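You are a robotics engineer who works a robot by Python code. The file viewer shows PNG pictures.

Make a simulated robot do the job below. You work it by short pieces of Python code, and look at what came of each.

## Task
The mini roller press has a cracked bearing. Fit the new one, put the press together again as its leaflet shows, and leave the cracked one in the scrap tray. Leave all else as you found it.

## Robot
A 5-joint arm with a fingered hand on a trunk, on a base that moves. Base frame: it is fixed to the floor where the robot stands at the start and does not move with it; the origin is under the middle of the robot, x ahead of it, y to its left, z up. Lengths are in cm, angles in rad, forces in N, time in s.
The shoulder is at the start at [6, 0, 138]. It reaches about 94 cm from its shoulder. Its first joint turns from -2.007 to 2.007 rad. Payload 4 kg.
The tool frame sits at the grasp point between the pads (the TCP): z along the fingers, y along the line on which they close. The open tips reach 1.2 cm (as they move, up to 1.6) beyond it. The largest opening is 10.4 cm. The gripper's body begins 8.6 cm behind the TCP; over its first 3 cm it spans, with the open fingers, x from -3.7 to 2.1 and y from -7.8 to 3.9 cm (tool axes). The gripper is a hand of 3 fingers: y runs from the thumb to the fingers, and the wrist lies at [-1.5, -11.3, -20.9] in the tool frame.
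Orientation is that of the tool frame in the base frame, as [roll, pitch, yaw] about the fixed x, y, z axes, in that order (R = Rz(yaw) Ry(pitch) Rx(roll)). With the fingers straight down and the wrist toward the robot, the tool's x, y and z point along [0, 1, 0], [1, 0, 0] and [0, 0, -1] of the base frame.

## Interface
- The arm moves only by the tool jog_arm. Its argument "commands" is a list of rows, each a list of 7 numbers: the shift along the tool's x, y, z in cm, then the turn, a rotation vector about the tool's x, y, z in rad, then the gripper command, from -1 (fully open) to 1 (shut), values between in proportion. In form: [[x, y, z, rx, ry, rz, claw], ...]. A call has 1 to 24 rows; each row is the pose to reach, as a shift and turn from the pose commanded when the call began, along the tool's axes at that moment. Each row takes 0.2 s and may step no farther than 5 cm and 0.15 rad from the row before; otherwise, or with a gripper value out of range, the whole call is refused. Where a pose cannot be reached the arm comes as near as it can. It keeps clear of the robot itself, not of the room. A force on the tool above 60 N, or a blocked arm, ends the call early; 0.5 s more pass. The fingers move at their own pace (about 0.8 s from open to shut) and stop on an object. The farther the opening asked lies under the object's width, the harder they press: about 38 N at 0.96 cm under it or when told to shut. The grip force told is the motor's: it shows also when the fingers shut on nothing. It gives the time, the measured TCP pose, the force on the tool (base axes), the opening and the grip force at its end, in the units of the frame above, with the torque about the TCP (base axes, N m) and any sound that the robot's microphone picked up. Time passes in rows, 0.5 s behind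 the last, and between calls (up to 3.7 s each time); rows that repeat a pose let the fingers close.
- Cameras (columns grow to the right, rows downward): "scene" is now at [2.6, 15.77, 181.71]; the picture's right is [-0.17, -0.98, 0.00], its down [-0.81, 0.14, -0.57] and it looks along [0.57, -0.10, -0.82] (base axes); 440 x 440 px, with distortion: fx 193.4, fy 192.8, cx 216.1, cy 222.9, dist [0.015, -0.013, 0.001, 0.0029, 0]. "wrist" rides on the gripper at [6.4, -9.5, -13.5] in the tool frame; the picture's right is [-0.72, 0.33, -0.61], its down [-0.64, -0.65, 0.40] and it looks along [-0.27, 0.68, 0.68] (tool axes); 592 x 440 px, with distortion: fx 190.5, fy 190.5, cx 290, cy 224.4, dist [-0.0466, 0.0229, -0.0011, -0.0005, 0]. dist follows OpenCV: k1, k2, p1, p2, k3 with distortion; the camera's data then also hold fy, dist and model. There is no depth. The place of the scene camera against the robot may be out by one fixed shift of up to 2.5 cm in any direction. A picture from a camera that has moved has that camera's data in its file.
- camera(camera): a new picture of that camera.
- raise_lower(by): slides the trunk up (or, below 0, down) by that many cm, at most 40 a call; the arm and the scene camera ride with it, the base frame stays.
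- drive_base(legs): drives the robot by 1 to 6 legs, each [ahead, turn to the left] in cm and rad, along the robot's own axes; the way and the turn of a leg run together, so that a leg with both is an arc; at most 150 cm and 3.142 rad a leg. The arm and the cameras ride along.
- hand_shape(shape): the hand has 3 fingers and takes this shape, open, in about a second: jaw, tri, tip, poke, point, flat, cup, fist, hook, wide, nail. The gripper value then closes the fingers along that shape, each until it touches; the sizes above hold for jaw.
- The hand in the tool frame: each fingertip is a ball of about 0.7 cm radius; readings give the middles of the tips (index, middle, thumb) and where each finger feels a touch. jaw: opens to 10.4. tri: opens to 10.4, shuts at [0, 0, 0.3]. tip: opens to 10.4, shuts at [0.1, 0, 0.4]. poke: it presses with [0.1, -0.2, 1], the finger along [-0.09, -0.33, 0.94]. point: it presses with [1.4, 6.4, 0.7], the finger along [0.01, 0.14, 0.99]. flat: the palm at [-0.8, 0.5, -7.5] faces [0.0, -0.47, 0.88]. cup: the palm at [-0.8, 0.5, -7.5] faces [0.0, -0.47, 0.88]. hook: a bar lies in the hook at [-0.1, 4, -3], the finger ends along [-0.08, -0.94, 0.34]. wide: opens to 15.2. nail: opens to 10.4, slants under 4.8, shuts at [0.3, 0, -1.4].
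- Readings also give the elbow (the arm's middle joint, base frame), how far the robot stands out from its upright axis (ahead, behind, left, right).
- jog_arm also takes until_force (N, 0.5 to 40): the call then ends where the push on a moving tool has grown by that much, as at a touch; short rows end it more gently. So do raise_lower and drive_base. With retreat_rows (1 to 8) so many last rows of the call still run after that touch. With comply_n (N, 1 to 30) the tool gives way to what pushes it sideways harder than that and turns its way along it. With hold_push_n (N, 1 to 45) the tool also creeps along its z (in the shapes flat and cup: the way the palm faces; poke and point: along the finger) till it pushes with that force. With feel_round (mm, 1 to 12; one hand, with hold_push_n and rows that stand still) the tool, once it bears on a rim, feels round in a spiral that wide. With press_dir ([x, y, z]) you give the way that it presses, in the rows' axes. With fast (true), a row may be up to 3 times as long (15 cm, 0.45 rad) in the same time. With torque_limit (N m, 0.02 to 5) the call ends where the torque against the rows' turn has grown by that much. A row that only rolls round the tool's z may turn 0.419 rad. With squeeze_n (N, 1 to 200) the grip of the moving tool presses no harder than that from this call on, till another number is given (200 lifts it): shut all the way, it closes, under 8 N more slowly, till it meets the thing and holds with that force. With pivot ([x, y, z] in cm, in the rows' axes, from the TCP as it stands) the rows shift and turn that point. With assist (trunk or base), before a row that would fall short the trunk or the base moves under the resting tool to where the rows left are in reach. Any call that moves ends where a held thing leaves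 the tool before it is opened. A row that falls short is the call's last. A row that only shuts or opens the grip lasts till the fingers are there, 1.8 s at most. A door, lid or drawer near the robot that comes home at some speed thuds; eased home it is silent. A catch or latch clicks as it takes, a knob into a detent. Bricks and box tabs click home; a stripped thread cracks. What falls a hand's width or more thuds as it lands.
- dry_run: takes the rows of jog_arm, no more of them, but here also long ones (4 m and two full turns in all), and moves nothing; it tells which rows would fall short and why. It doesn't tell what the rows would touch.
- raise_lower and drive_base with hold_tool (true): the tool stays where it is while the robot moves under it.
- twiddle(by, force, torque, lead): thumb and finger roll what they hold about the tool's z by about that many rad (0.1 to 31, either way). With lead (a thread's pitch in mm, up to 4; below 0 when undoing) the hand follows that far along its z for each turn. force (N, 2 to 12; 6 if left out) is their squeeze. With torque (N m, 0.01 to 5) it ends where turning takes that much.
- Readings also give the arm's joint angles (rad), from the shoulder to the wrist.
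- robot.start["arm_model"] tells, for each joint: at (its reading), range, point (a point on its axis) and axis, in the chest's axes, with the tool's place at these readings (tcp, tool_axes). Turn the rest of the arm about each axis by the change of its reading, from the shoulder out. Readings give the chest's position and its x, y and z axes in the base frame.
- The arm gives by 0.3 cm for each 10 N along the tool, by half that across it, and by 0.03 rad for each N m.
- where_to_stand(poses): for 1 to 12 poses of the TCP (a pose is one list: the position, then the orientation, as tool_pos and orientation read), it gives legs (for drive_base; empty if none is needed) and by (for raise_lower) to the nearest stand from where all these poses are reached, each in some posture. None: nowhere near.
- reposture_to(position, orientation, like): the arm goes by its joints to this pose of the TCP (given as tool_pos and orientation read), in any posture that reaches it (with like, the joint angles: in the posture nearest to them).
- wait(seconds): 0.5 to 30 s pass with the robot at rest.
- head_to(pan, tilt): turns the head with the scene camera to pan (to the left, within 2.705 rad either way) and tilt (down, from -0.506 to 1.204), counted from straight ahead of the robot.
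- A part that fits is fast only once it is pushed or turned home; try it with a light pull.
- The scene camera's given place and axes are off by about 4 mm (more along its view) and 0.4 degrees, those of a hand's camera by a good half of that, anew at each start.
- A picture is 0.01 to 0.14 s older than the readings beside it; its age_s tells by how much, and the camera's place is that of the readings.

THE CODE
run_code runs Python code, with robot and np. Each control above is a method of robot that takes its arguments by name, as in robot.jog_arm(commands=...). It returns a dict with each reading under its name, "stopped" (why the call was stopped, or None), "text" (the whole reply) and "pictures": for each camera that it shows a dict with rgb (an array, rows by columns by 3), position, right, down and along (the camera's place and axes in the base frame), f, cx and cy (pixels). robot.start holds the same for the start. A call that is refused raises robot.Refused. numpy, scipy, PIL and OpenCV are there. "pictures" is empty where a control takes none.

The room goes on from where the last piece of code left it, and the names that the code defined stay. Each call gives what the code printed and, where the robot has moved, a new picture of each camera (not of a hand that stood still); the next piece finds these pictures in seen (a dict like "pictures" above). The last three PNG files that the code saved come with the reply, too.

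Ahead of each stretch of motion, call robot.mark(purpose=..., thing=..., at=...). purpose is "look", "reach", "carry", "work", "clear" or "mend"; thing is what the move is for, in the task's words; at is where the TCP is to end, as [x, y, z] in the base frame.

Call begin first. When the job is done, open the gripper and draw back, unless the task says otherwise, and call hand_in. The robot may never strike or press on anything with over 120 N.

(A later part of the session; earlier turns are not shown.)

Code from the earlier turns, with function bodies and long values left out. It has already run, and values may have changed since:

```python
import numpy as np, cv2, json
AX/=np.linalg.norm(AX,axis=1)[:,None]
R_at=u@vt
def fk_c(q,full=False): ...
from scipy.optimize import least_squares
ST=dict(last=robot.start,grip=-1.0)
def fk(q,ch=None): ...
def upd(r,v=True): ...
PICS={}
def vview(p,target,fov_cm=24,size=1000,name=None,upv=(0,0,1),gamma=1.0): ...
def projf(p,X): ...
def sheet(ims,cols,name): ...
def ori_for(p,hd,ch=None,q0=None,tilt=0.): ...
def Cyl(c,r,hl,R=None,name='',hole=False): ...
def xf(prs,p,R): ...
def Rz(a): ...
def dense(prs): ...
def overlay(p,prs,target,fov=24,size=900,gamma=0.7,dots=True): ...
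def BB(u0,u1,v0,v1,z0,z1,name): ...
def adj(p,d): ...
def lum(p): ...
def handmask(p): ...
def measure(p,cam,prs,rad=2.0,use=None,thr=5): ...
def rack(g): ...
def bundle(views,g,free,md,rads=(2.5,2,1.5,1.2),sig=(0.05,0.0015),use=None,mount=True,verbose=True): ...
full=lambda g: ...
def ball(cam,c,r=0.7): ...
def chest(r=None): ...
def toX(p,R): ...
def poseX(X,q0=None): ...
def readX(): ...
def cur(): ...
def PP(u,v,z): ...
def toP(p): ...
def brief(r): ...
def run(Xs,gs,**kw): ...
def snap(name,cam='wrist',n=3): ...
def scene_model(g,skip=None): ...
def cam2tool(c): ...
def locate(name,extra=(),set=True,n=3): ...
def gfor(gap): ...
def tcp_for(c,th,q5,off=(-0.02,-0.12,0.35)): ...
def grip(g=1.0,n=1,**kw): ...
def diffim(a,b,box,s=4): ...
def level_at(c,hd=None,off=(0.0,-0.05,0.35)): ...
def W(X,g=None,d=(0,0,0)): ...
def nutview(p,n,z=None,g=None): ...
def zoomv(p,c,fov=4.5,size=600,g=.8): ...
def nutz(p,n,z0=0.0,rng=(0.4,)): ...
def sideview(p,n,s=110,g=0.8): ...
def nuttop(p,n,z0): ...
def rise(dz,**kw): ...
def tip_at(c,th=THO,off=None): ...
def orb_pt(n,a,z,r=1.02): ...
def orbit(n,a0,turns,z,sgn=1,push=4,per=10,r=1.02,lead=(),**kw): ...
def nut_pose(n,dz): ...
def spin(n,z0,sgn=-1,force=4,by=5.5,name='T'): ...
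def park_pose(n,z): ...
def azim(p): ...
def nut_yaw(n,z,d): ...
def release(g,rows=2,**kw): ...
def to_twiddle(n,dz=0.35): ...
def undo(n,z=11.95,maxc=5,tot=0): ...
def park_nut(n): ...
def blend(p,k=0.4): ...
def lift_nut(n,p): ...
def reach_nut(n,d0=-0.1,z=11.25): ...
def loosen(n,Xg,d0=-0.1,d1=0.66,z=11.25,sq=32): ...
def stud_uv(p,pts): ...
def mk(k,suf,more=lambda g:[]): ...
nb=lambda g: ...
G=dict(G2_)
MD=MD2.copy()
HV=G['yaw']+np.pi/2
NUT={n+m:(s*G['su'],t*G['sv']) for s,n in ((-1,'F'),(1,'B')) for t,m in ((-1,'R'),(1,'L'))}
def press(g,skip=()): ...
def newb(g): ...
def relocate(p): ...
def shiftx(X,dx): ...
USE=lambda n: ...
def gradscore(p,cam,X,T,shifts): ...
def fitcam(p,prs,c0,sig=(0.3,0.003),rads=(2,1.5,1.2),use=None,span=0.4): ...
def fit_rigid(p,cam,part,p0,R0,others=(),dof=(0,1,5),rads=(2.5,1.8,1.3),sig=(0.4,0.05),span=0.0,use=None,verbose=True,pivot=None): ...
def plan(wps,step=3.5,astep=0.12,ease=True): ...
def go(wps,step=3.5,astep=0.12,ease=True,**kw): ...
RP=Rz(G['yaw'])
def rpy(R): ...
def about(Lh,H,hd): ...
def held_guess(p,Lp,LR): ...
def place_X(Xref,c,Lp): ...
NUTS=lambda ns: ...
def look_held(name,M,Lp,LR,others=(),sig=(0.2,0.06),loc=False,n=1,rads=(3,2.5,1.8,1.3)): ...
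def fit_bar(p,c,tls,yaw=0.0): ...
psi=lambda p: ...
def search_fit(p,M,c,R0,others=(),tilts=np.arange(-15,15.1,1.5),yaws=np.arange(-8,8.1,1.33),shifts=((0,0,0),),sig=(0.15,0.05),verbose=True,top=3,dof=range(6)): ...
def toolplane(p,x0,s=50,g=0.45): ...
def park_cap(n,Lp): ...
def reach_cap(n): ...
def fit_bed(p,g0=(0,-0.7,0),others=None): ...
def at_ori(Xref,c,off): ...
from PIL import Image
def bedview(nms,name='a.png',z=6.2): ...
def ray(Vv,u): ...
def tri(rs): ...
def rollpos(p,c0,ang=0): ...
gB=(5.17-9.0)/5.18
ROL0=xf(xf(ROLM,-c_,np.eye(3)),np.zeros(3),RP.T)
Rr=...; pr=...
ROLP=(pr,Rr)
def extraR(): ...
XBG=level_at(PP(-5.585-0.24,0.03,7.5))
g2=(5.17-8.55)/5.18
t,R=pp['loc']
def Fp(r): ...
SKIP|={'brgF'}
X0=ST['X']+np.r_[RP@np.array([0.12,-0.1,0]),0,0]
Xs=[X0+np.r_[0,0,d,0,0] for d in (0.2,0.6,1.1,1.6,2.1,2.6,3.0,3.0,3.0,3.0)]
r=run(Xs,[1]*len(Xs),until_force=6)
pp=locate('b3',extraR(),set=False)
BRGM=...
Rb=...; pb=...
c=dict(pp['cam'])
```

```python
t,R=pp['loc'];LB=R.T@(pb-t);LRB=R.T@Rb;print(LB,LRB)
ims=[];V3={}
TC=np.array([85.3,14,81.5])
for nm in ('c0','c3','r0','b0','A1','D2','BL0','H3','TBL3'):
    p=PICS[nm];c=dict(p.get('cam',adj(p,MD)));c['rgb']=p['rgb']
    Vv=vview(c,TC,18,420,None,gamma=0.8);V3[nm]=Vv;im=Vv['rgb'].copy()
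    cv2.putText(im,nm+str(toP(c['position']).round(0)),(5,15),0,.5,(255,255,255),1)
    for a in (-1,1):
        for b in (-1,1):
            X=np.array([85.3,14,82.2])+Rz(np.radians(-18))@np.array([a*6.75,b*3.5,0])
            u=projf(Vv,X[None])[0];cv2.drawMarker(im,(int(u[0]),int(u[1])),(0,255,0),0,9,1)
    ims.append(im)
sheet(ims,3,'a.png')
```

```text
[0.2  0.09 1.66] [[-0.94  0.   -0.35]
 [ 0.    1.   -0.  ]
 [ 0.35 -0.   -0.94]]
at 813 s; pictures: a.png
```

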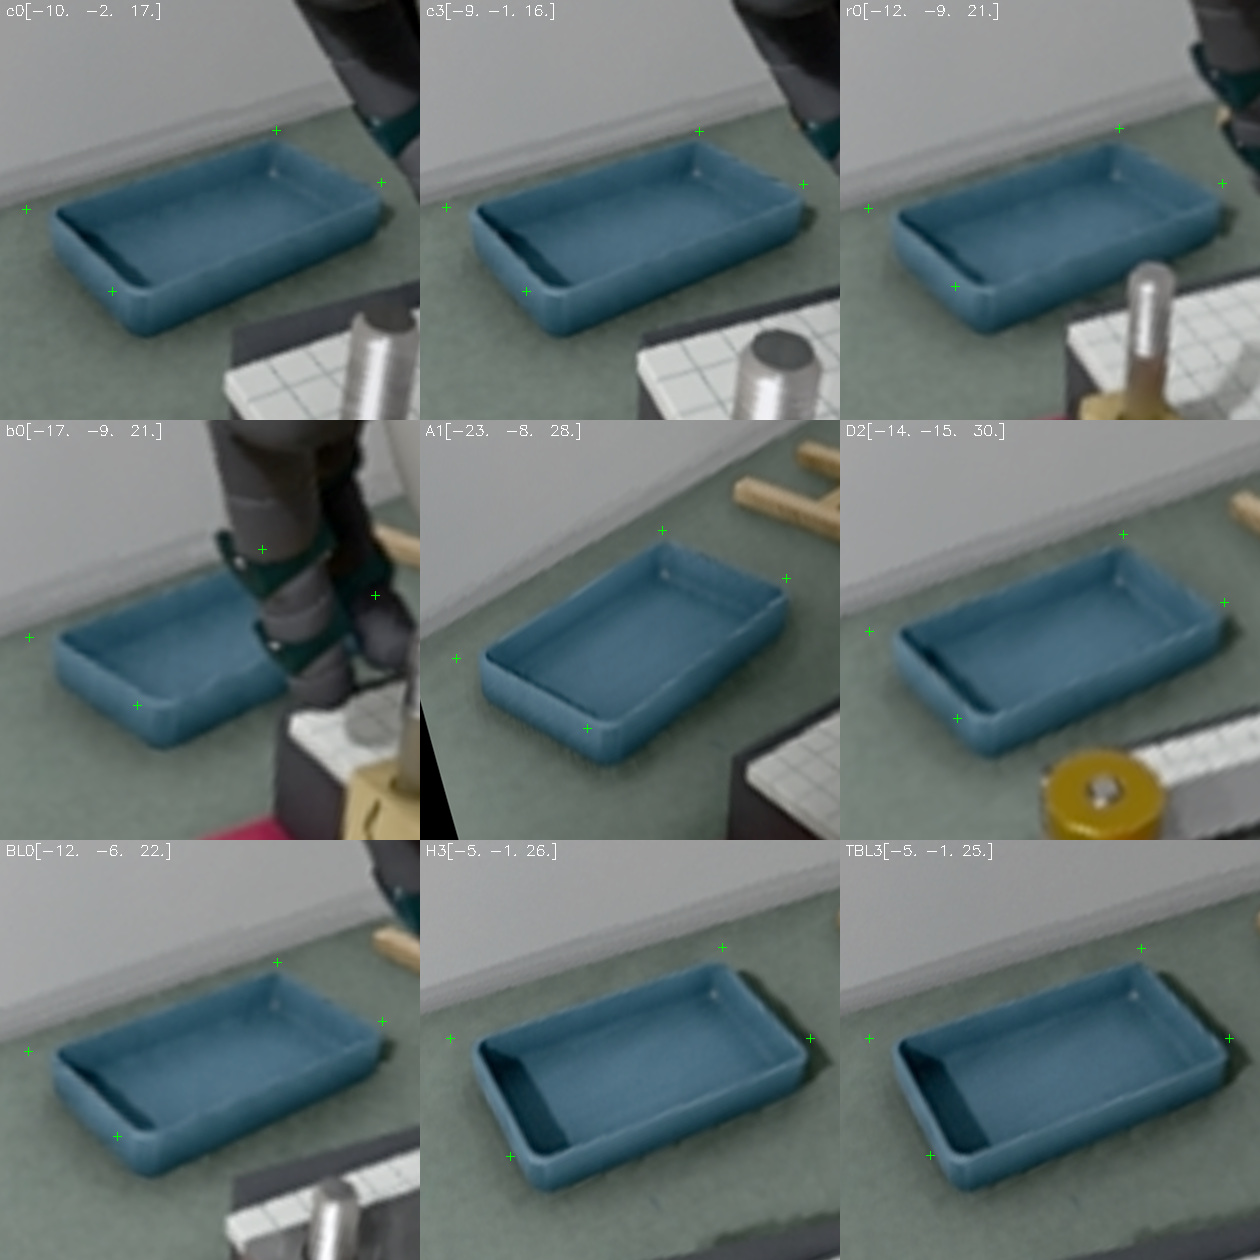

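```python
pk=dict(c0=[(49,209),(275,138),(386,197),(140,293),(143,340)],A1=[(57,235),(242,119),(373,171),(188,311),(188,348)],H3=[(50,205),(304,119),(389,216),(116,328),(123,356)],D2=[(50,212),(283,123),(390,197),(143,302),(147,341)])
def tc(x):
    L=np.array([[-x[3],x[4],x[5]],[x[3],x[4],x[5]],[x[3],-x[4],x[5]],[-x[3],-x[4],x[5]],[-x[3],-x[4],0]]);return np.array([x[0],x[1],80.15])+L@Rz(x[2]).T
s=least_squares(lambda x:np.concatenate([(projf(V3[k],tc(x))-np.array(v)).ravel() for k,v in pk.items()]),[85.3,14,-0.3,6.5,3.5,2])
print(s.x,np.degrees(s.x[2]),np.abs(s.fun).mean());TRAY=s.x
c0,A0=chest()
for hd in (-5,-10,-14,-17):
    cb=np.array([TRAY[0],TRAY[1],81.6])
    for dz in (0,-8,-12,-15,-18,-20,-24):
        ch=(c0+[0,0,dz],A0);p_=cb.copy()
        for _ in range(3):
            th,q5,ok,ph,q=ori_for(p_,np.radians(hd),ch=ch,q0=np.array([-0.9,1.6,0.6,0,1]));R=fk(q,ch)[1];p_=cb-R@LB
        if ok and q[2]>0.45: break
    Rb=R@LRB
    print(hd,'th %.2f q5 %.2f'%(th,q5),ok,dz,q.round(2),'tcp',p_,'z',R[:,2].round(2),'tilt',np.degrees(np.arccos(Rb[2,2])).round(0))
```

```text
[85.27 13.43 -0.32  6.17  3.62  1.89] -18.448796738114865 1.6319937331844052
-5 th 2.31 q5 0.81 True -24 [-0.89  1.49  0.57  0.26  0.81] tcp [85.09 12.39 82.89] z [ 0.05  0.53 -0.85] tilt 53.0
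-10 th 2.24 q5 0.94 True -18 [-0.89  1.64  0.5   0.1   0.94] tcp [84.98 12.26 82.75] z [ 0.11  0.63 -0.77] tilt 60.0
-14 th 2.15 q5 1.06 True -18 [-0.89  1.61  0.63 -0.09  1.06] tcp [84.86 12.15 82.58] z [ 0.18  0.71 -0.68] tilt 67.0
-17 th 2.06 q5 1.16 True -15 [-0.88  1.75  0.51 -0.2   1.16] tcp [84.76 12.06 82.41] z [ 0.24  0.77 -0.59] tilt 75.0
at 813 s; pictures: none, as the robot has not moved
```

```python
s=snap('s1','scene',n=5)
ims=[]
for nm in ('s0','s1','SA','SB'):
    s=PICS[nm];t,R=s['tool'];w=t+R@np.array([-1.5,-11.3,-20.9])
    Vv=vview(s,w,40,600,None,gamma=0.8);im=Vv['rgb'].copy()
    for rr in (3,4,5,6): cv2.circle(im,(300,300),int(rr*15),(0,255,0),1)
    u=projf(Vv,t[None])[0];cv2.drawMarker(im,(int(u[0]),int(u[1])),(255,0,0),0,12,2)
    ims.append(im)
sheet(ims,2,'a.png')
```

```text
Traceback (most recent call last):
  File "code117", line 5, in <module>
    s=PICS[nm];t,R=s['tool'];w=t+R@np.array([-1.5,-11.3,-20.9])
                   ~^^^^^^^^
KeyError: 'tool'
at 813 s; pictures: none, as the robot has not moved
```

```python
ims=[]
for nm in ('s0','s1'):
    s=PICS[nm];t,R=s['tool'];w=t+R@np.array([-1.5,-11.3,-20.9])
    Vv=vview(s,w,40,600,None,gamma=0.8);im=Vv['rgb'].copy()
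    for rr in (3,4,5,6): cv2.circle(im,(300,300),int(rr*15),(0,255,0),1)
    u=projf(Vv,t[None])[0];cv2.drawMarker(im,(int(u[0]),int(u[1])),(255,0,0),0,12,2)
    ims.append(im)
sheet(ims,2,'a.png')
print(robot.start['arm_model'])
```

```text
{'at': [0.59027, 1.1685, 0.0, 2.56005, 0.0, -1.23238, 0.00803], 'range': [[-1.95477, 1.95477], [-0.31416, 2.70526], [0.0, 0.0], [0.03491, 2.56563], [0.0, 0.0], [-2.00713, 2.00713], [-3.00197, 3.00197]], 'point': [[6.0, 0.0, -9.99], [6.0, 0.0, 0.01], [13.78, -5.21, 3.99], [33.16, -18.19, 9.86], [30.52, -16.43, -1.66], [19.43, -9.0, -21.74], [22.92, -11.34, -27.33]], 'axis': [[0.0, 0.0, -1.0], [0.5565, 0.8308, 0.0], [0.0, 0.0, 0.0], [0.5565, 0.8308, 0.0], [0.0, 0.0, 0.0], [0.5565, 0.8308, 0.0], [0.4999, -0.3348, -0.7988]], 'slides': [False, False, False, False, False, False, False], 'tcp': [29.71, -14.04, -42.66], 'tool_axes': [[0.5619, 0.8272, 0.0049], [0.8272, -0.5619, -0.0002], [0.0026, 0.0042, -1.0]]}
at 813 s; pictures: a.png
```

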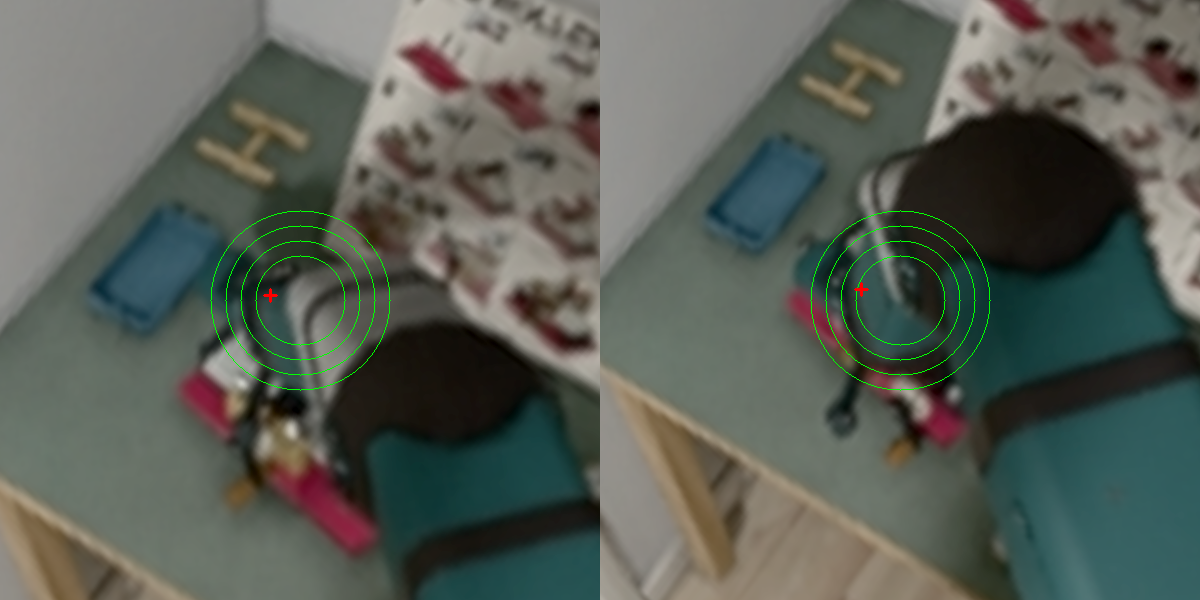

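```python
p=PICS['b3'];c=dict(adj(p,MD));t,R=p['tool']
Wt=np.array([-1.5,-11.3,-20.9]);ax=R_at.T@AX[4];print('axis',ax)
def pixray(c,u):
    f=lambda x: projf(c,(c['position']+c['along']+x[0]*c['right']+x[1]*c['down'])[None])[0]-u
    x=least_squares(f,[0,0]).x;d=c['along']+x[0]*c['right']+x[1]*c['down'];return d/np.linalg.norm(d)
o=R.T@(c['position']-t)
for u in [(588,210),(560,211),(530,220),(490,208),(420,192),(360,177),(500,438),(470,385),(420,340),(385,290)]:
    d=R.T@pixray(c,np.array(u,float));n=np.cross(d,ax);n/=np.linalg.norm(n)
    sol=np.linalg.lstsq(np.c_[d,-ax],Wt-o,rcond=None)[0]
    print(u,'radius %.2f'%abs((o-Wt)@n),'along axis from wrist %.1f'%sol[1],'dist %.1f'%sol[0])
def tray_pose(hd,dz,shift=0.33,zoff=0.0):
    ch=(c0+[0,0,dz],A0);cb=np.array([TRAY[0],TRAY[1],82.2])+Rz(TRAY[2])@np.array([0,shift,0]);p_=cb.copy()
    for _ in range(4):
        th,q5,ok,ph,q=ori_for(p_,np.radians(hd),ch=ch,q0=np.array([-0.9,1.6,0.6,0,1]));R=fk(q,ch)[1];Rb=R@LRB
        cb[2]=80.45+zoff+np.abs(Rb[2])@np.array([0.8,4,1.92]);p_=cb-R@LB
    return np.r_[p_,th,q5],q,ok,R,Rb,ch
for hd in (-3,-6,-9,-12):
    X,q,ok,R,Rb,ch=tray_pose(hd,-20)
    pts=fk_c(q,True)[2]@ch[1].T+ch[0]
    seg=np.r_[np.linspace(pts[2],pts[3],30),np.linspace(pts[3],X[:3],24)]
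    out=[]
    for n,(u,v) in NUT.items():
        d=np.linalg.norm(seg-PP(u,v,12.03),axis=1);k=d.argmin();out.append((n,round(d[k],1),int(k)-30))
    print(hd,ok,X.round(2),q.round(2),'wrist',toP(pts[3]).round(1),out)
```

```text
axis [0.  0.6 0.8]
(588, 210) radius 2.96 along axis from wrist 9.4 dist 8.2
(560, 211) radius 2.94 along axis from wrist 9.7 dist 8.3
(530, 220) radius 2.70 along axis from wrist 10.1 dist 8.5
(490, 208) radius 3.04 along axis from wrist 10.9 dist 8.7
(420, 192) radius 3.73 along axis from wrist 13.1 dist 9.6
(360, 177) radius 4.88 along axis from wrist 15.9 dist 11.1
(500, 438) radius 3.06 along axis from wrist 9.6 dist 8.2
(470, 385) radius 2.50 along axis from wrist 10.3 dist 8.7
(420, 340) radius 2.27 along axis from wrist 11.9 dist 9.4
(385, 290) radius 1.22 along axis from wrist 14.5 dist 11.1
-3 False [85.24 12.75 83.64  2.34  0.76] [-0.89  1.71  0.21  0.42  0.76] wrist [-3.2  5.8 20.9] [('FR', np.float64(10.9), -6), ('FL', np.float64(8.8), 4), ('BR', np.float64(15.1), 2), ('BL', np.float64(11.3), 6)]
-6 True [85.18 12.67 83.5   2.3   0.84] [-0.89  1.62  0.41  0.26  0.84] wrist [-3.4  5.2 19.9] [('FR', np.float64(10.4), -5), ('FL', np.float64(7.8), 3), ('BR', np.float64(14.3), 1), ('BL', np.float64(10.8), 5)]
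-9 True [85.11 12.59 83.33  2.25  0.92] [-0.89  1.57  0.56  0.13  0.92] wrist [-3.8  4.2 18.7] [('FR', np.float64(9.3), -4), ('FL', np.float64(6.4), 3), ('BR', np.float64(13.5), 1), ('BL', np.float64(10.3), 5)]
-12 True [85.03 12.51 83.1   2.19  1.  ] [-0.89  1.54  0.66 -0.01  1.  ] wrist [-4.2  3.2 17.1] [('FR', np.float64(7.6), -3), ('FL', np.float64(4.7), 2), ('BR', np.float64(12.6), 1), ('BL', np.float64(9.9), 5)]
at 813 s; pictures: none, as the robot has not moved
```

```python
XT,qT,ok,RT,RbT,chT=tray_pose(-8,-20);print(XT,qT,ok)
X0=ST['X']+np.r_[RP@np.array([0.08,-0.02,0]),0,0]
Xs=[X0+np.r_[0,0,d,0,0] for d in (0.4,0.9,1.4,1.9,2.4,2.9,3.4,3.9,4.4)]
r=run(Xs,[1]*len(Xs),until_force=6);print(Fp(r),r['fingertips'])
if not r['stopped']:
    X1=ST['X'].copy();Xh=XT+np.r_[0,0,23,0,0]
    mid=lambda k,dz:(X1[:3]+(Xh[:3]-X1[:3])*k+[0,0,dz],X1[3]+(Xh[3]-X1[3])*k,X1[4]+(Xh[4]-X1[4])*k,1)
    r=go([mid(0.08,1.0),mid(0.5,1.5),W(Xh,1)],step=3,astep=0.13)
    pp=locate('b4',extraR(),set=False)
    Image.fromarray(pp['rgb']).resize((1184,880),Image.LANCZOS).save('w.png')
```

```text
[85.13 12.62 83.39  2.27  0.89] [-0.89  1.58  0.52  0.17  0.89] True
t 815.1 stop None | uvz [-5.7  -0.03 16.81] F [0.1, -0.4, -0.9] T [-0.01, 0.0, 0.02] gap 7.66 grip 10.1 tips [0.69, 4.48, 0.44] [0.13, -4.52, 0.28]
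    {'touch': [[0.68, 4.09, 0.38], [-1.03, 4.09, 0.27], [0.15, -3.9, 0.3]], "joints allow a turn about the tool's z of": [0.0, 0.0]}
[ 0.3  -0.28 -0.9 ] [[0.69, 4.48, 0.44], [-1.03, 4.59, 0.28], [0.13, -4.52, 0.28]]
t 818.5 stop None | uvz [ 0.75 21.86 26.29] F [1.0, -0.1, -1.7] T [0.0, 0.02, -0.02] gap 7.7 grip 9.5 tips [0.61, 4.56, 0.41] [-0.01, -4.43, 0.31]
    {'touch': [[0.6, 4.05, 0.42], [-0.98, 4.09, 0.25], [-0.07, -3.89, 0.23]], "joints allow a turn about the tool's z of": [0.0, 0.0]}
locate n 152 med 0.26 uvz [ 0.49 21.91 26.51] vs plan [-0.46  0.14  0.26] [5.11 1.13] vs reading [-0.26  0.05  0.22] cam corr [-0.01 -0.08 -0.03] [-4.36 -4.79 -3.93]
at 818 s; pictures: scene, wrist, w.png
```

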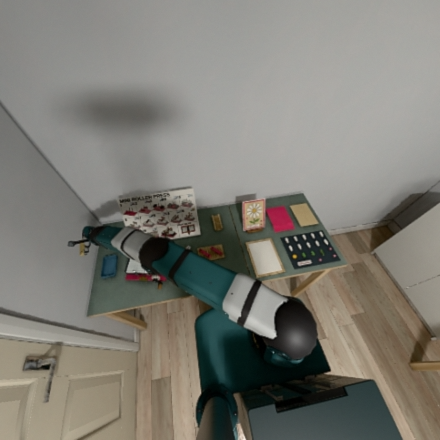

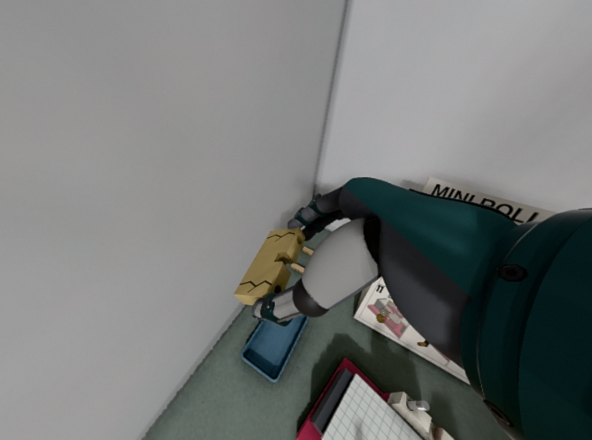

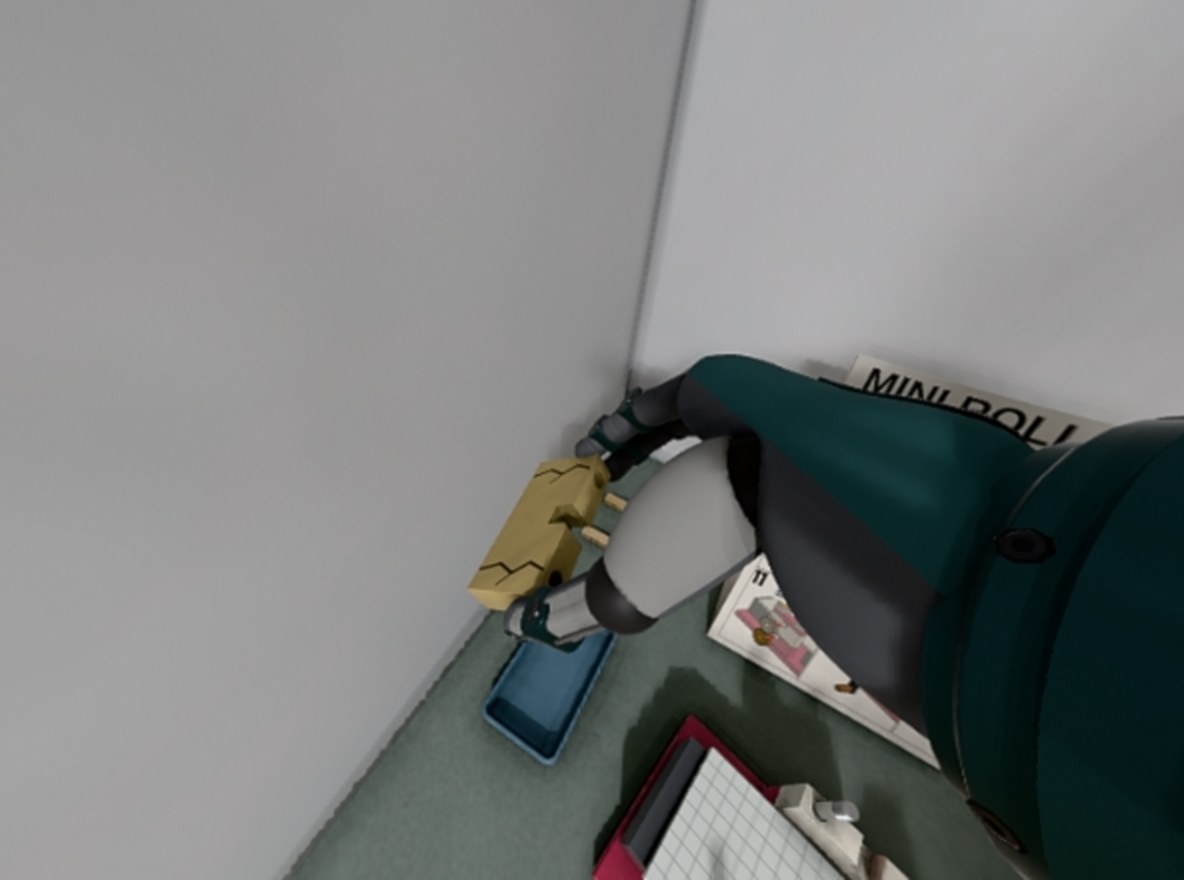

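```python
Xb=ST['X'].copy();cz=chest()[0][2]
r=upd(robot.raise_lower(by=-20,until_force=8),False);brief(r)
print(chest()[0],r['chest position'])
ST['X']=Xb+np.r_[0,0,chest()[0][2]-cz,0,0];print(ST['X'],readX())
p=snap('b5',n=3);p['cam']=adj(p,MD);p['loc']=cam2tool(p['cam'])
TRM=xf([BB(-TRAY[3],TRAY[3],-TRAY[4],TRAY[4],0,TRAY[5],'tray')],np.array([TRAY[0],TRAY[1],80.15]),Rz(TRAY[2]))
t,R=p['loc']
c=dict(p['cam']);c['rgb']=p['rgb']
Image.fromarray(overlay(c,TRM+xf(BRGM,t+R@LB,R@LRB),t,20,900)).save('a.png')
```

```text
t 831.4 stop None | uvz [ 0.83 21.66  6.41] F [-0.1, -0.5, -0.3] T [-0.04, -0.01, 0.01] gap 7.73 grip 9.8 tips [0.65, 4.51, 0.38] [-0.01, -4.47, 0.27]
    {'touch': [[0.62, 4.04, 0.44], [-1.08, 4.11, 0.28], [-0.02, -3.94, 0.34]]}
[  9.06 -30.84 118.2 ] [9.06, -30.84, 118.2]
[85.05 12.74 86.77  2.27  0.89] [84.9  12.72 86.59  2.26  0.89]
at 831 s; pictures: scene, wrist, a.png
```

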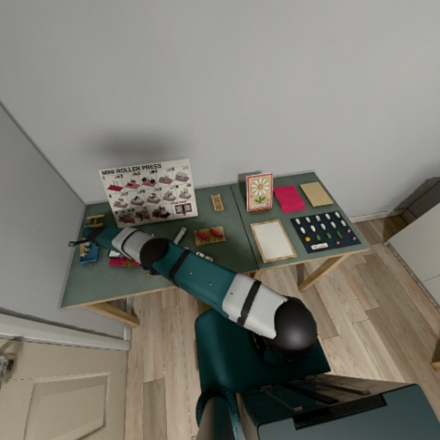

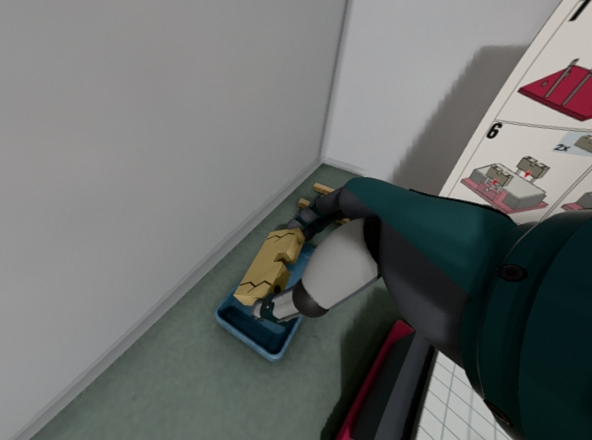

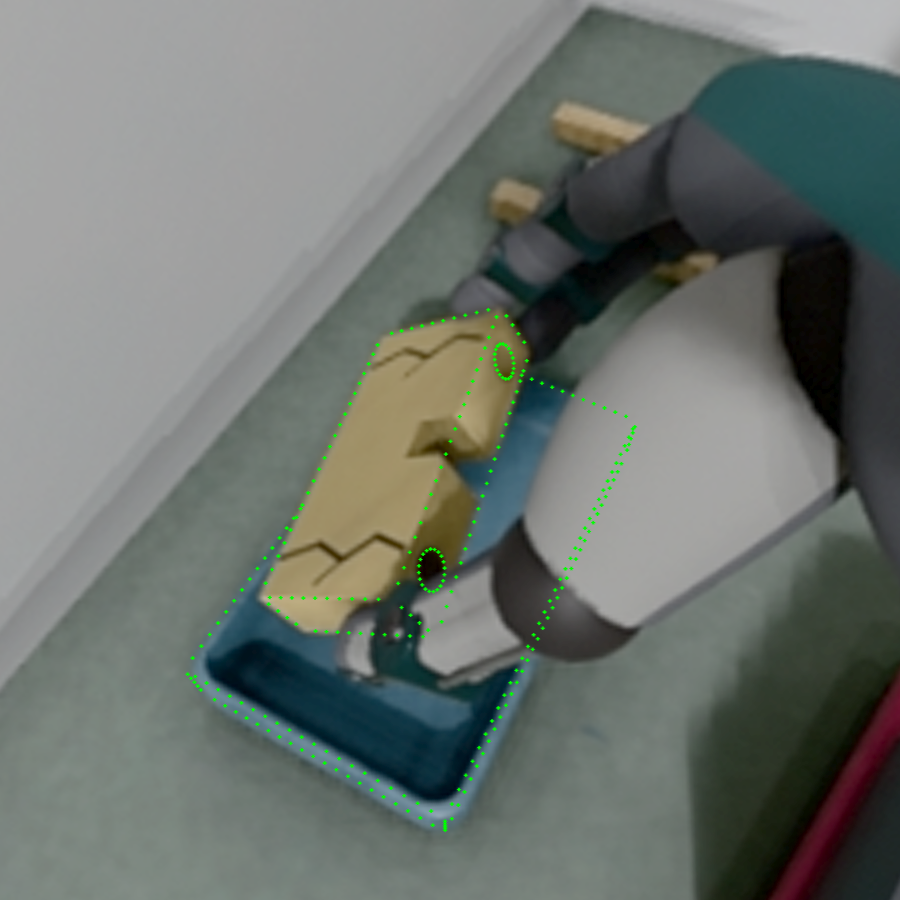

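```python
ST['X']=readX()
XT2=XT+np.r_[-0.02,-0.08,0,0,0]
Xs=[XT2+np.r_[0,0,d,0,0] for d in (2.4,1.7,1.1,0.7,0.4,0.15,-0.05,-0.25,-0.45)]
r=run(Xs,[1]*len(Xs),until_force=2.5)
print(r['tool_pos'],XT2)
p=snap('b6',n=3);p['cam']=adj(p,MD);p['loc']=cam2tool(p['cam']);t,R=p['loc']
c=dict(p['cam']);c['rgb']=p['rgb']
Image.fromarray(overlay(c,TRM+xf(BRGM,t+R@LB,R@LRB),t,18,900)).save('a.png')
```

```text
t 834.2 stop stopped in row 9: the force on the tool changed by as much as was asked; the commanded pose now lies on the row's line, as far along as the tool got | uvz [ 1.16 21.72  3.  ] F [0.2, -0.5, 1.7] T [0.03, 0.03, 0.0] gap 7.97 grip 10.4 tips [0.65, 4.51, 0.38] [-0.13, -4.44, 0.37]
    {'touch': [[0.65, 4.12, 0.42], [-1.02, 4.06, 0.25], [-0.11, -3.86, 0.31]], "joints allow a turn about the tool's z of": [0.0, 0.0], 'stopped in row 9': "the force on the tool changed by as much as was asked; the commanded pose now lies on the row's line, as far along as the tool got"}
[85.21, 12.59, 83.18] [85.11 12.54 83.39  2.27  0.89]
at 834 s; pictures: scene, wrist, a.png
```

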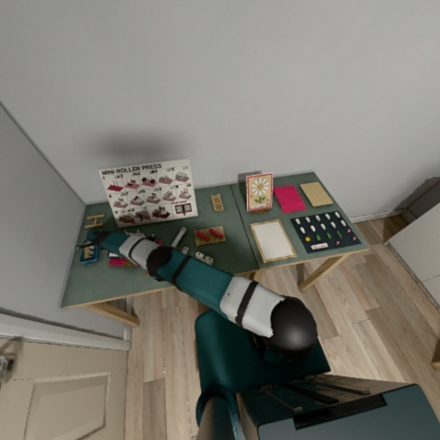

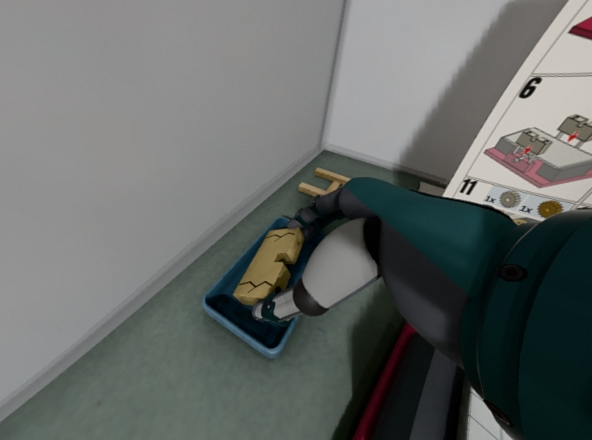

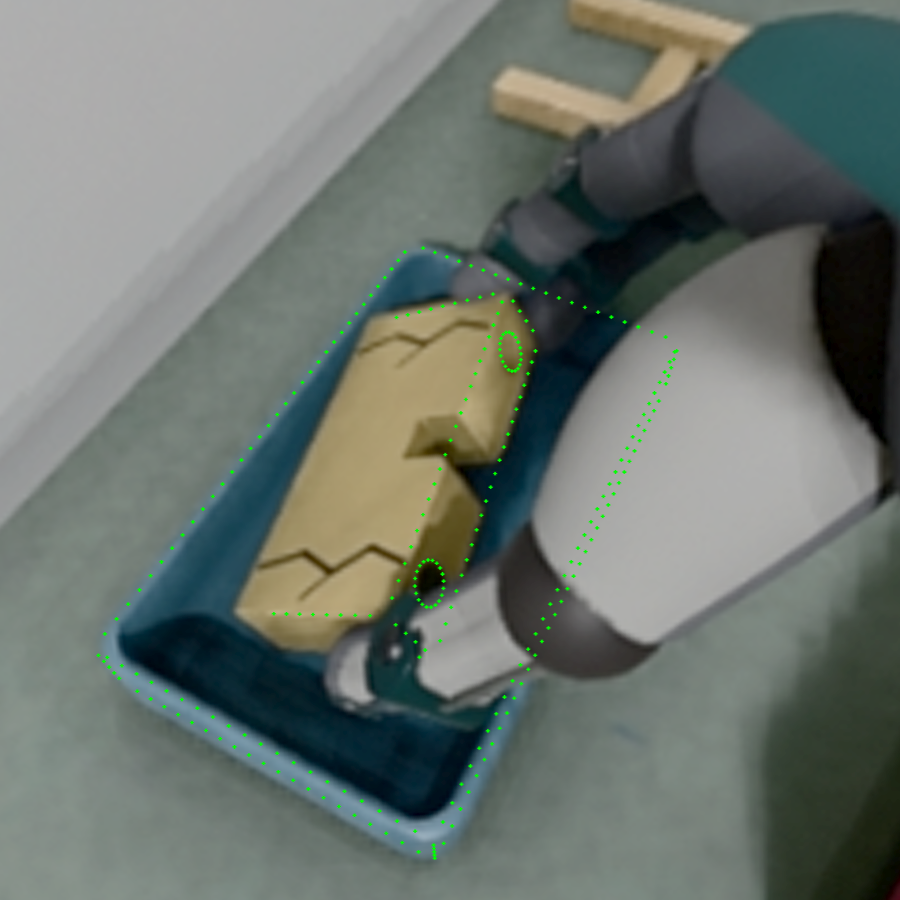

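```python
X0=ST['X'].copy()
robot.mark(purpose='clear',thing='cracked bearing',at=list(X0[:3]+[0,0,22]))
r=grip(-0.72,4)
r=go([W(X0,-0.72,(0,0,2.5))],step=1.2)
p=snap('b7',n=3);p['cam']=adj(p,MD);c=dict(p['cam']);c['rgb']=p['rgb']
Image.fromarray(overlay(c,TRM,[TRAY[0],TRAY[1],81.5],18,900)).save('a.png')
```

```text
t 835.9 stop None | uvz [ 1.21 21.72  2.95] F [0.5, 0.8, -0.4] T [0.0, 0.01, 0.01] gap 9.09 grip 0.1 tips [0.64, 4.89, 0.5] [0.02, -4.68, 0.52]
    {'mean force': [-0.1, 0.02, 0.17], "joints allow a turn about the tool's z of": [0.0, 0.0]}
t 837.0 stop None | uvz [ 1.08 21.58  5.33] F [0.9, -0.1, -0.3] T [0.01, -0.02, -0.03] gap 8.96 grip 0.0 tips [0.53, 5.19, 0.38] [0.02, -5.31, 0.27]
    {"joints allow a turn about the tool's z of": [0.0, 0.0]}
at 837 s; pictures: scene, wrist, a.png
```

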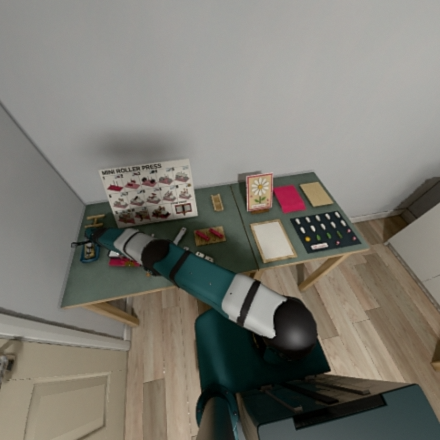

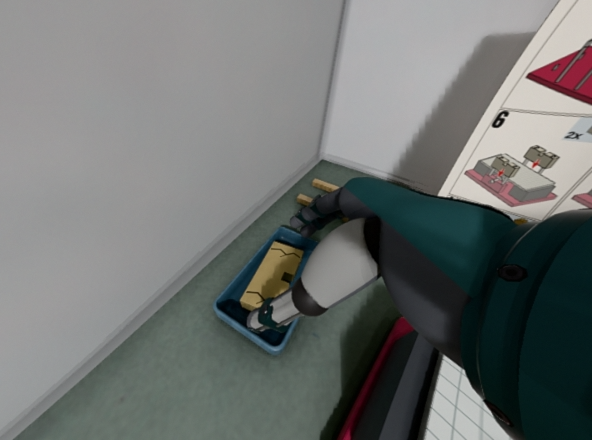

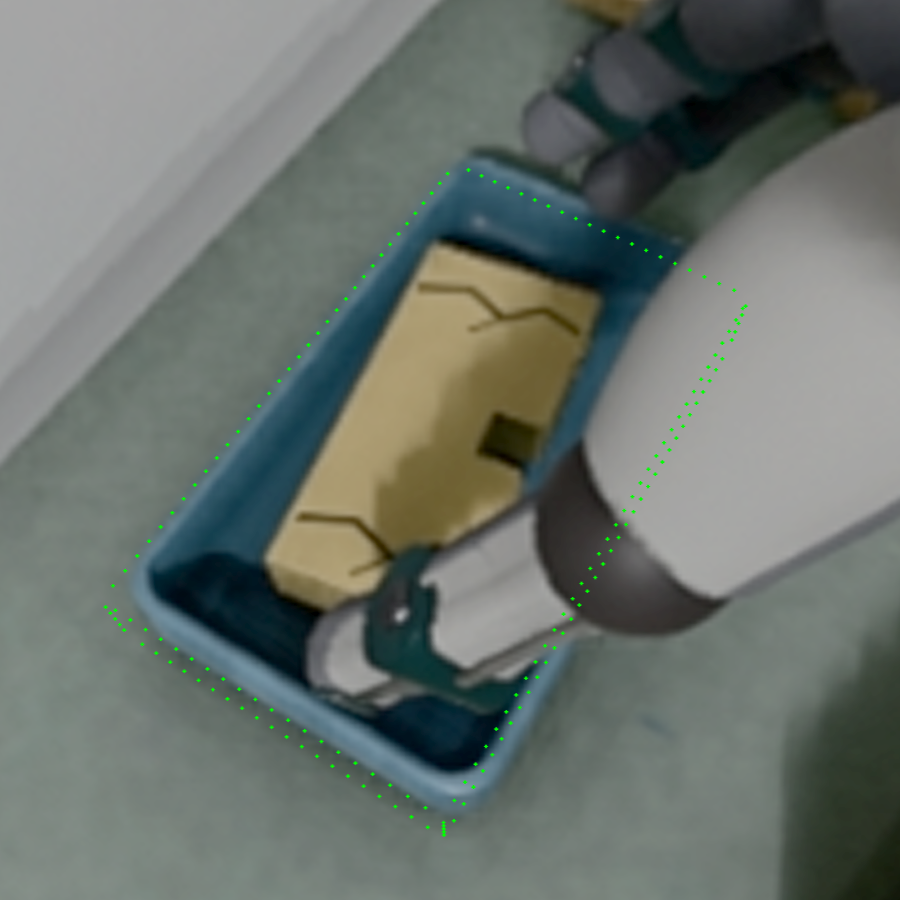

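```python
NB=np.array([G['nx'],G['ny'],G['zt']+G['z0']]);hN=G['nyaw']+np.pi/2;print(NB,np.degrees(hN),np.degrees(azim(NB)),np.degrees(HV-azim(PP(-5.585,0,7))))
def brg_grasp(c,hd):
    """c: middle of the bearing's top face"""
    uu=np.array([np.sin(hd),-np.cos(hd),0]);return level_at(c-0.24*uu+[0,0,-0.85],hd)
XN=brg_grasp(NB+[0,0,3.84],hN-0.01);print(XN)
robot.mark(purpose='reach',thing='new bearing',at=list(XN[:3]))
Xb=ST['X'].copy();cz=chest()[0][2]
r=upd(robot.raise_lower(by=19.8),False);brief(r)
ST['X']=readX();X1=ST['X'].copy();print(X1,chest()[0])
mid=lambda k,z,g:(np.r_[(X1[:2]+(XN[:2]-X1[:2])*k),z],X1[3]+(XN[3]-X1[3])*min(1,k*1.1),X1[4]+(XN[4]-X1[4])*min(1,k*1.1),g)
gN=(5.17-9.5)/5.18
r=go([mid(0.3,103,gN),mid(0.6,99,gN),mid(0.9,92,gN),W(XN,gN,(0,0,4.5)),W(XN,gN,(0,0,2.8))],step=4.0,astep=0.13)
p=snap('n0',n=3);p['cam']=adj(p,MD);p['loc']=cam2tool(p['cam'])
pn,Rn=search_fit(p,BRGM,NB+[0,0,1.92],Rz(G['nyaw']),[],tilts=[0],yaws=[-2,0,2],shifts=[(a,b,z) for a in (-.3,-.15,0,.15,.3) for b in (-.3,-.15,0,.15,.3) for z in (-.2,0,.2)],sig=(0.2,0.03))
c=dict(p['cam']);c['rgb']=p['rgb']
Image.fromarray(overlay(c,xf(BRGM,pn,Rn),pn,16,900)).save('a.png')
```

```text
[ 52.7  -31.63  80.29] 31.78233532327835 1.9966777517180776 27.6151153128753
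[ 52.55 -31.28  83.6    2.4   -0.62]
t 840.0 stop None | uvz [ 1.21 21.7  25.08] F [0.5, -0.7, 0.5] T [0.01, 0.02, 0.0] gap 8.96 grip 0.0 tips [0.53, 5.19, 0.38] [0.02, -5.31, 0.27]
[ 85.24  12.55 105.26   2.26   0.89] [  9.16 -30.81 137.75]
t 844.1 stop None | uvz [ -3.17 -32.88   6.42] F [0.1, 0.0, -0.1] T [0.01, -0.01, 0.01] gap 9.62 grip 0.0 tips [0.61, 5.5, 0.45] [0.05, -5.53, 0.26]
    {"joints allow a turn about the tool's z of": [0.0, 0.0]}
score 5.49 pos [ 52.85 -31.66  82.05] uvz [ -2.52 -32.98   1.87] rpy [  0.34  -0.68 -58.1 ] rel. press [  0.34  -0.68 -25.77]
at 844 s; pictures: scene, wrist, a.png
```

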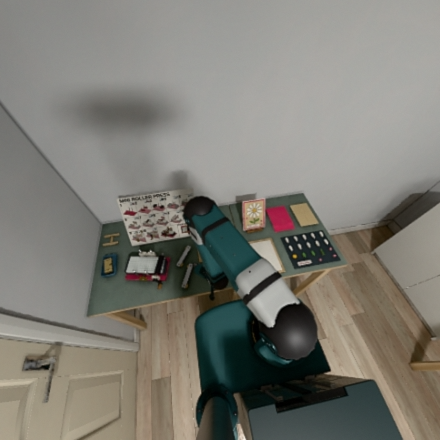

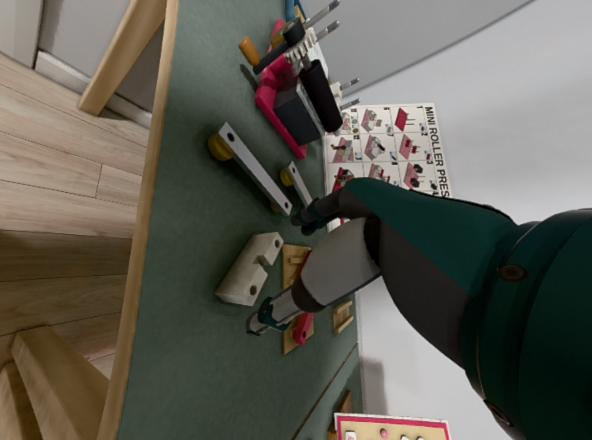

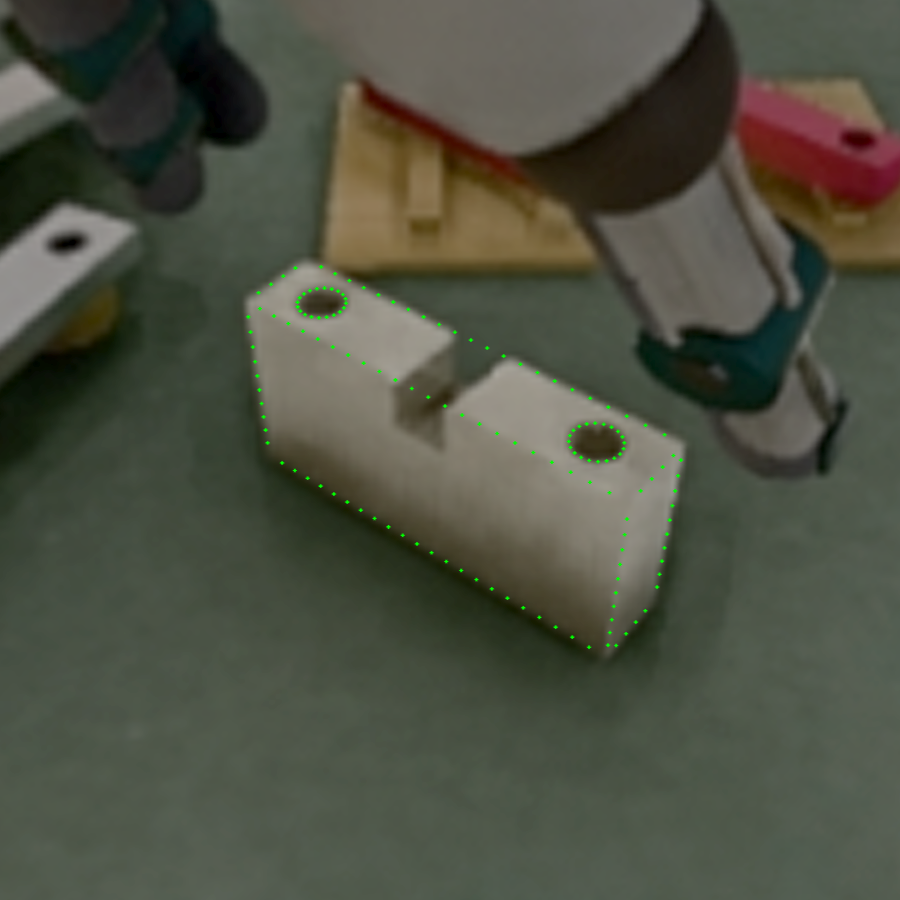

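```python
print(p['loc'][0],ST['X'],p['tool'][0])
d=(ST['X'][:3]-p['loc'][0])*0.5
hN=np.radians(31.9)
XN=brg_grasp(pn+d+[0,0,1.92],hN-0.012);print(XN)
r=go([W(XN,gN,(0,0,1.5)),W(XN,gN)],step=1.0,until_force=3)
p=snap('n1',n=3);p['cam']=adj(p,MD);p['loc']=cam2tool(p['cam']);t,R=p['loc']
pn1,Rn1=search_fit(p,BRGM,pn,Rz(hN-np.pi/2),[],tilts=[0],yaws=[-2,0,2],shifts=[(a,b,z) for a in (-.3,-.15,0,.15,.3) for b in (-.3,-.15,0,.15,.3) for z in (-.2,0,.2)],sig=(0.2,0.03))
print('tips in bearing frame');
for tp in r['fingertips']: print(Rn1.T@(t+R@np.array(tp)-pn1))
print(t-ST['X'][:3])
c=dict(p['cam']);c['rgb']=p['rgb']
Image.fromarray(overlay(c,xf(BRGM,pn1,Rn1),pn1,16,900)).save('a.png')
```

```text
[ 52.26 -31.07  86.69] [ 52.47 -31.26  86.48   2.4   -0.62] [ 52.36 -31.23  86.6 ]
[ 52.81 -31.41  83.34   2.39  -0.62]
t 845.8 stop None | uvz [ -2.76 -32.66   3.42] F [0.0, 1.1, -0.8] T [-0.02, -0.05, 0.0] gap 9.62 grip 0.1 tips [0.61, 5.5, 0.45] [0.05, -5.53, 0.26]
    {"joints allow a turn about the tool's z of": [0.0, 0.0]}
score 5.04 pos [ 53.06 -31.6   81.92] uvz [ -2.38 -32.82   1.74] rpy [  0.61  -0.44 -57.56] rel. press [  0.61  -0.44 -25.23]
tips in bearing frame
[-0.75  5.59  0.84]
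[0.91 5.5  1.52]
[-0.54 -5.44  1.39]
[0.05 0.25 0.13]
at 846 s; pictures: scene, wrist, a.png
```

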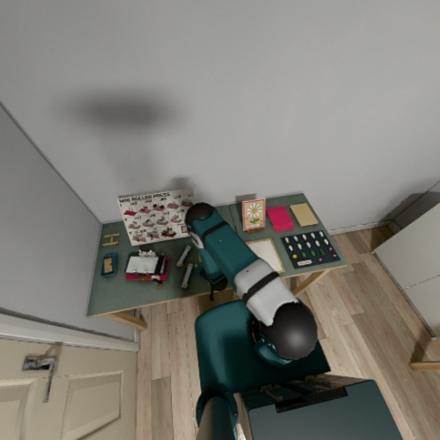

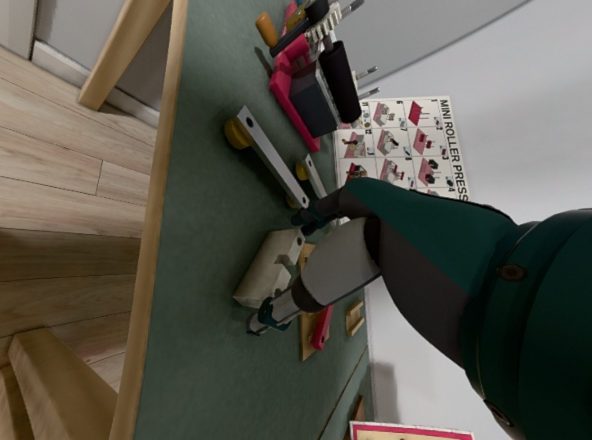

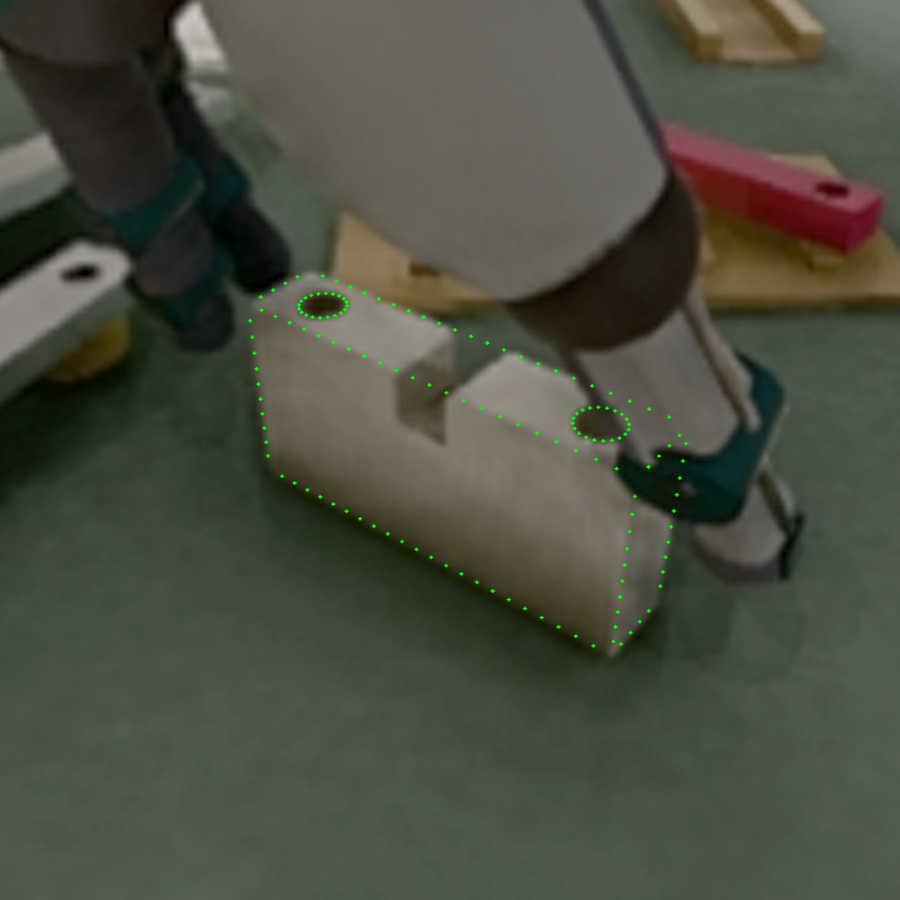

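```python
X0=ST['X']+np.r_[0,0,-0.25,0,0]
r=run([X0,X0],[gN,gN])
r=grip(1.0,1,squeeze_n=7);print(r['fingertips'])
r=grip(1.0,2,squeeze_n=11);print(r['fingertips'])
XS=brg_grasp(PP(-5.585,0,8.52),HV)
robot.mark(purpose='carry',thing='new bearing',at=list(XS[:3]))
r=go([W(X0,1,(0,0,2.0))],step=1.0)
p=snap('n2',n=3);p['cam']=adj(p,MD);p['loc']=cam2tool(p['cam']);t,R=p['loc']
pn2,Rn2=search_fit(p,BRGM,t+R@LB,R@LRB,[],tilts=[-3,0,3],yaws=[-3,-1.5,0,1.5,3],shifts=[(a,b,z) for a in (-.3,-.15,0,.15,.3) for b in (-.3,-.15,0,.15,.3) for z in (-.2,0,.2)],sig=(0.2,0.04))
LN=R.T@(pn2-t);LRN=R.T@Rn2;print(LN,LRN.round(3))
for tp in r['fingertips']: print(Rn2.T@(t+R@np.array(tp)-pn2))
c=dict(p['cam']);c['rgb']=p['rgb']
Image.fromarray(overlay(c,xf(BRGM,pn2,Rn2),pn2,14,900,gamma=0.7)).save('a.png')
```

```text
t 846.3 stop None | uvz [ -2.71 -32.75   3.11] F [-0.3, -0.3, -0.7] T [-0.01, -0.02, 0.04] gap 9.62 grip 0.1 tips [0.61, 5.5, 0.45] [0.05, -5.53, 0.26]
    {"joints allow a turn about the tool's z of": [0.0, 0.0]}
t 847.6 stop None | uvz [ -2.7  -32.75   3.14] F [-0.7, 0.1, 0.7] T [-0.02, -0.02, 0.0] gap 8.02 grip 6.9 tips [0.54, 4.65, 0.48] [0.03, -4.44, 0.34]
    {'mean force': [0.03, -0.12, 0.12], 'touch': [[0.61, 4.23, 0.38], [-1.08, 4.16, 0.47], [-0.02, -3.8, 0.3]], "joints allow a turn about the tool's z of": [0.0, 0.0]}
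[[0.54, 4.65, 0.48], [-1.08, 4.73, 0.44], [0.03, -4.44, 0.34]]
t 848.2 stop None | uvz [ -2.7  -32.75   3.14] F [-0.1, -0.3, 0.8] T [0.01, 0.01, -0.01] gap 7.95 grip 11.2 tips [0.54, 4.65, 0.48] [-0.01, -4.29, 0.27]
    {'mean force': [-0.05, -0.08, 0.57], 'touch': [[0.62, 4.18, 0.41], [-1.14, 4.24, 0.32], [-0.01, -3.81, 0.28]], "joints allow a turn about the tool's z of": [0.0, 0.0]}
[[0.54, 4.65, 0.48], [-1.08, 4.73, 0.44], [-0.01, -4.29, 0.27]]
t 849.3 stop None | uvz [ -2.62 -32.8    4.95] F [-1.0, 0.6, -0.3] T [0.01, 0.03, 0.02] gap 7.94 grip 10.8 tips [0.54, 4.65, 0.48] [0.2, -4.29, 0.47]
    {'touch': [[0.7, 4.21, 0.41], [-1.16, 4.19, 0.37], [0.02, -3.84, 0.3]], "joints allow a turn about the tool's z of": [0.0, 0.0]}
score 5.12 pos [ 53.13 -31.63  84.05] uvz [ -2.31 -32.8    3.87] rpy [  0.94   0.17 -58.48] rel. press [  0.94   0.17 -26.15]
[0.02 0.22 1.38] [[-0.92 -0.   -0.39]
 [ 0.01  1.   -0.02]
 [ 0.39 -0.02 -0.92]]
[-0.79  4.45  0.53]
[0.68 4.53 1.2 ]
[-0.56 -4.49  0.86]
at 849 s; pictures: scene, wrist, a.png
```

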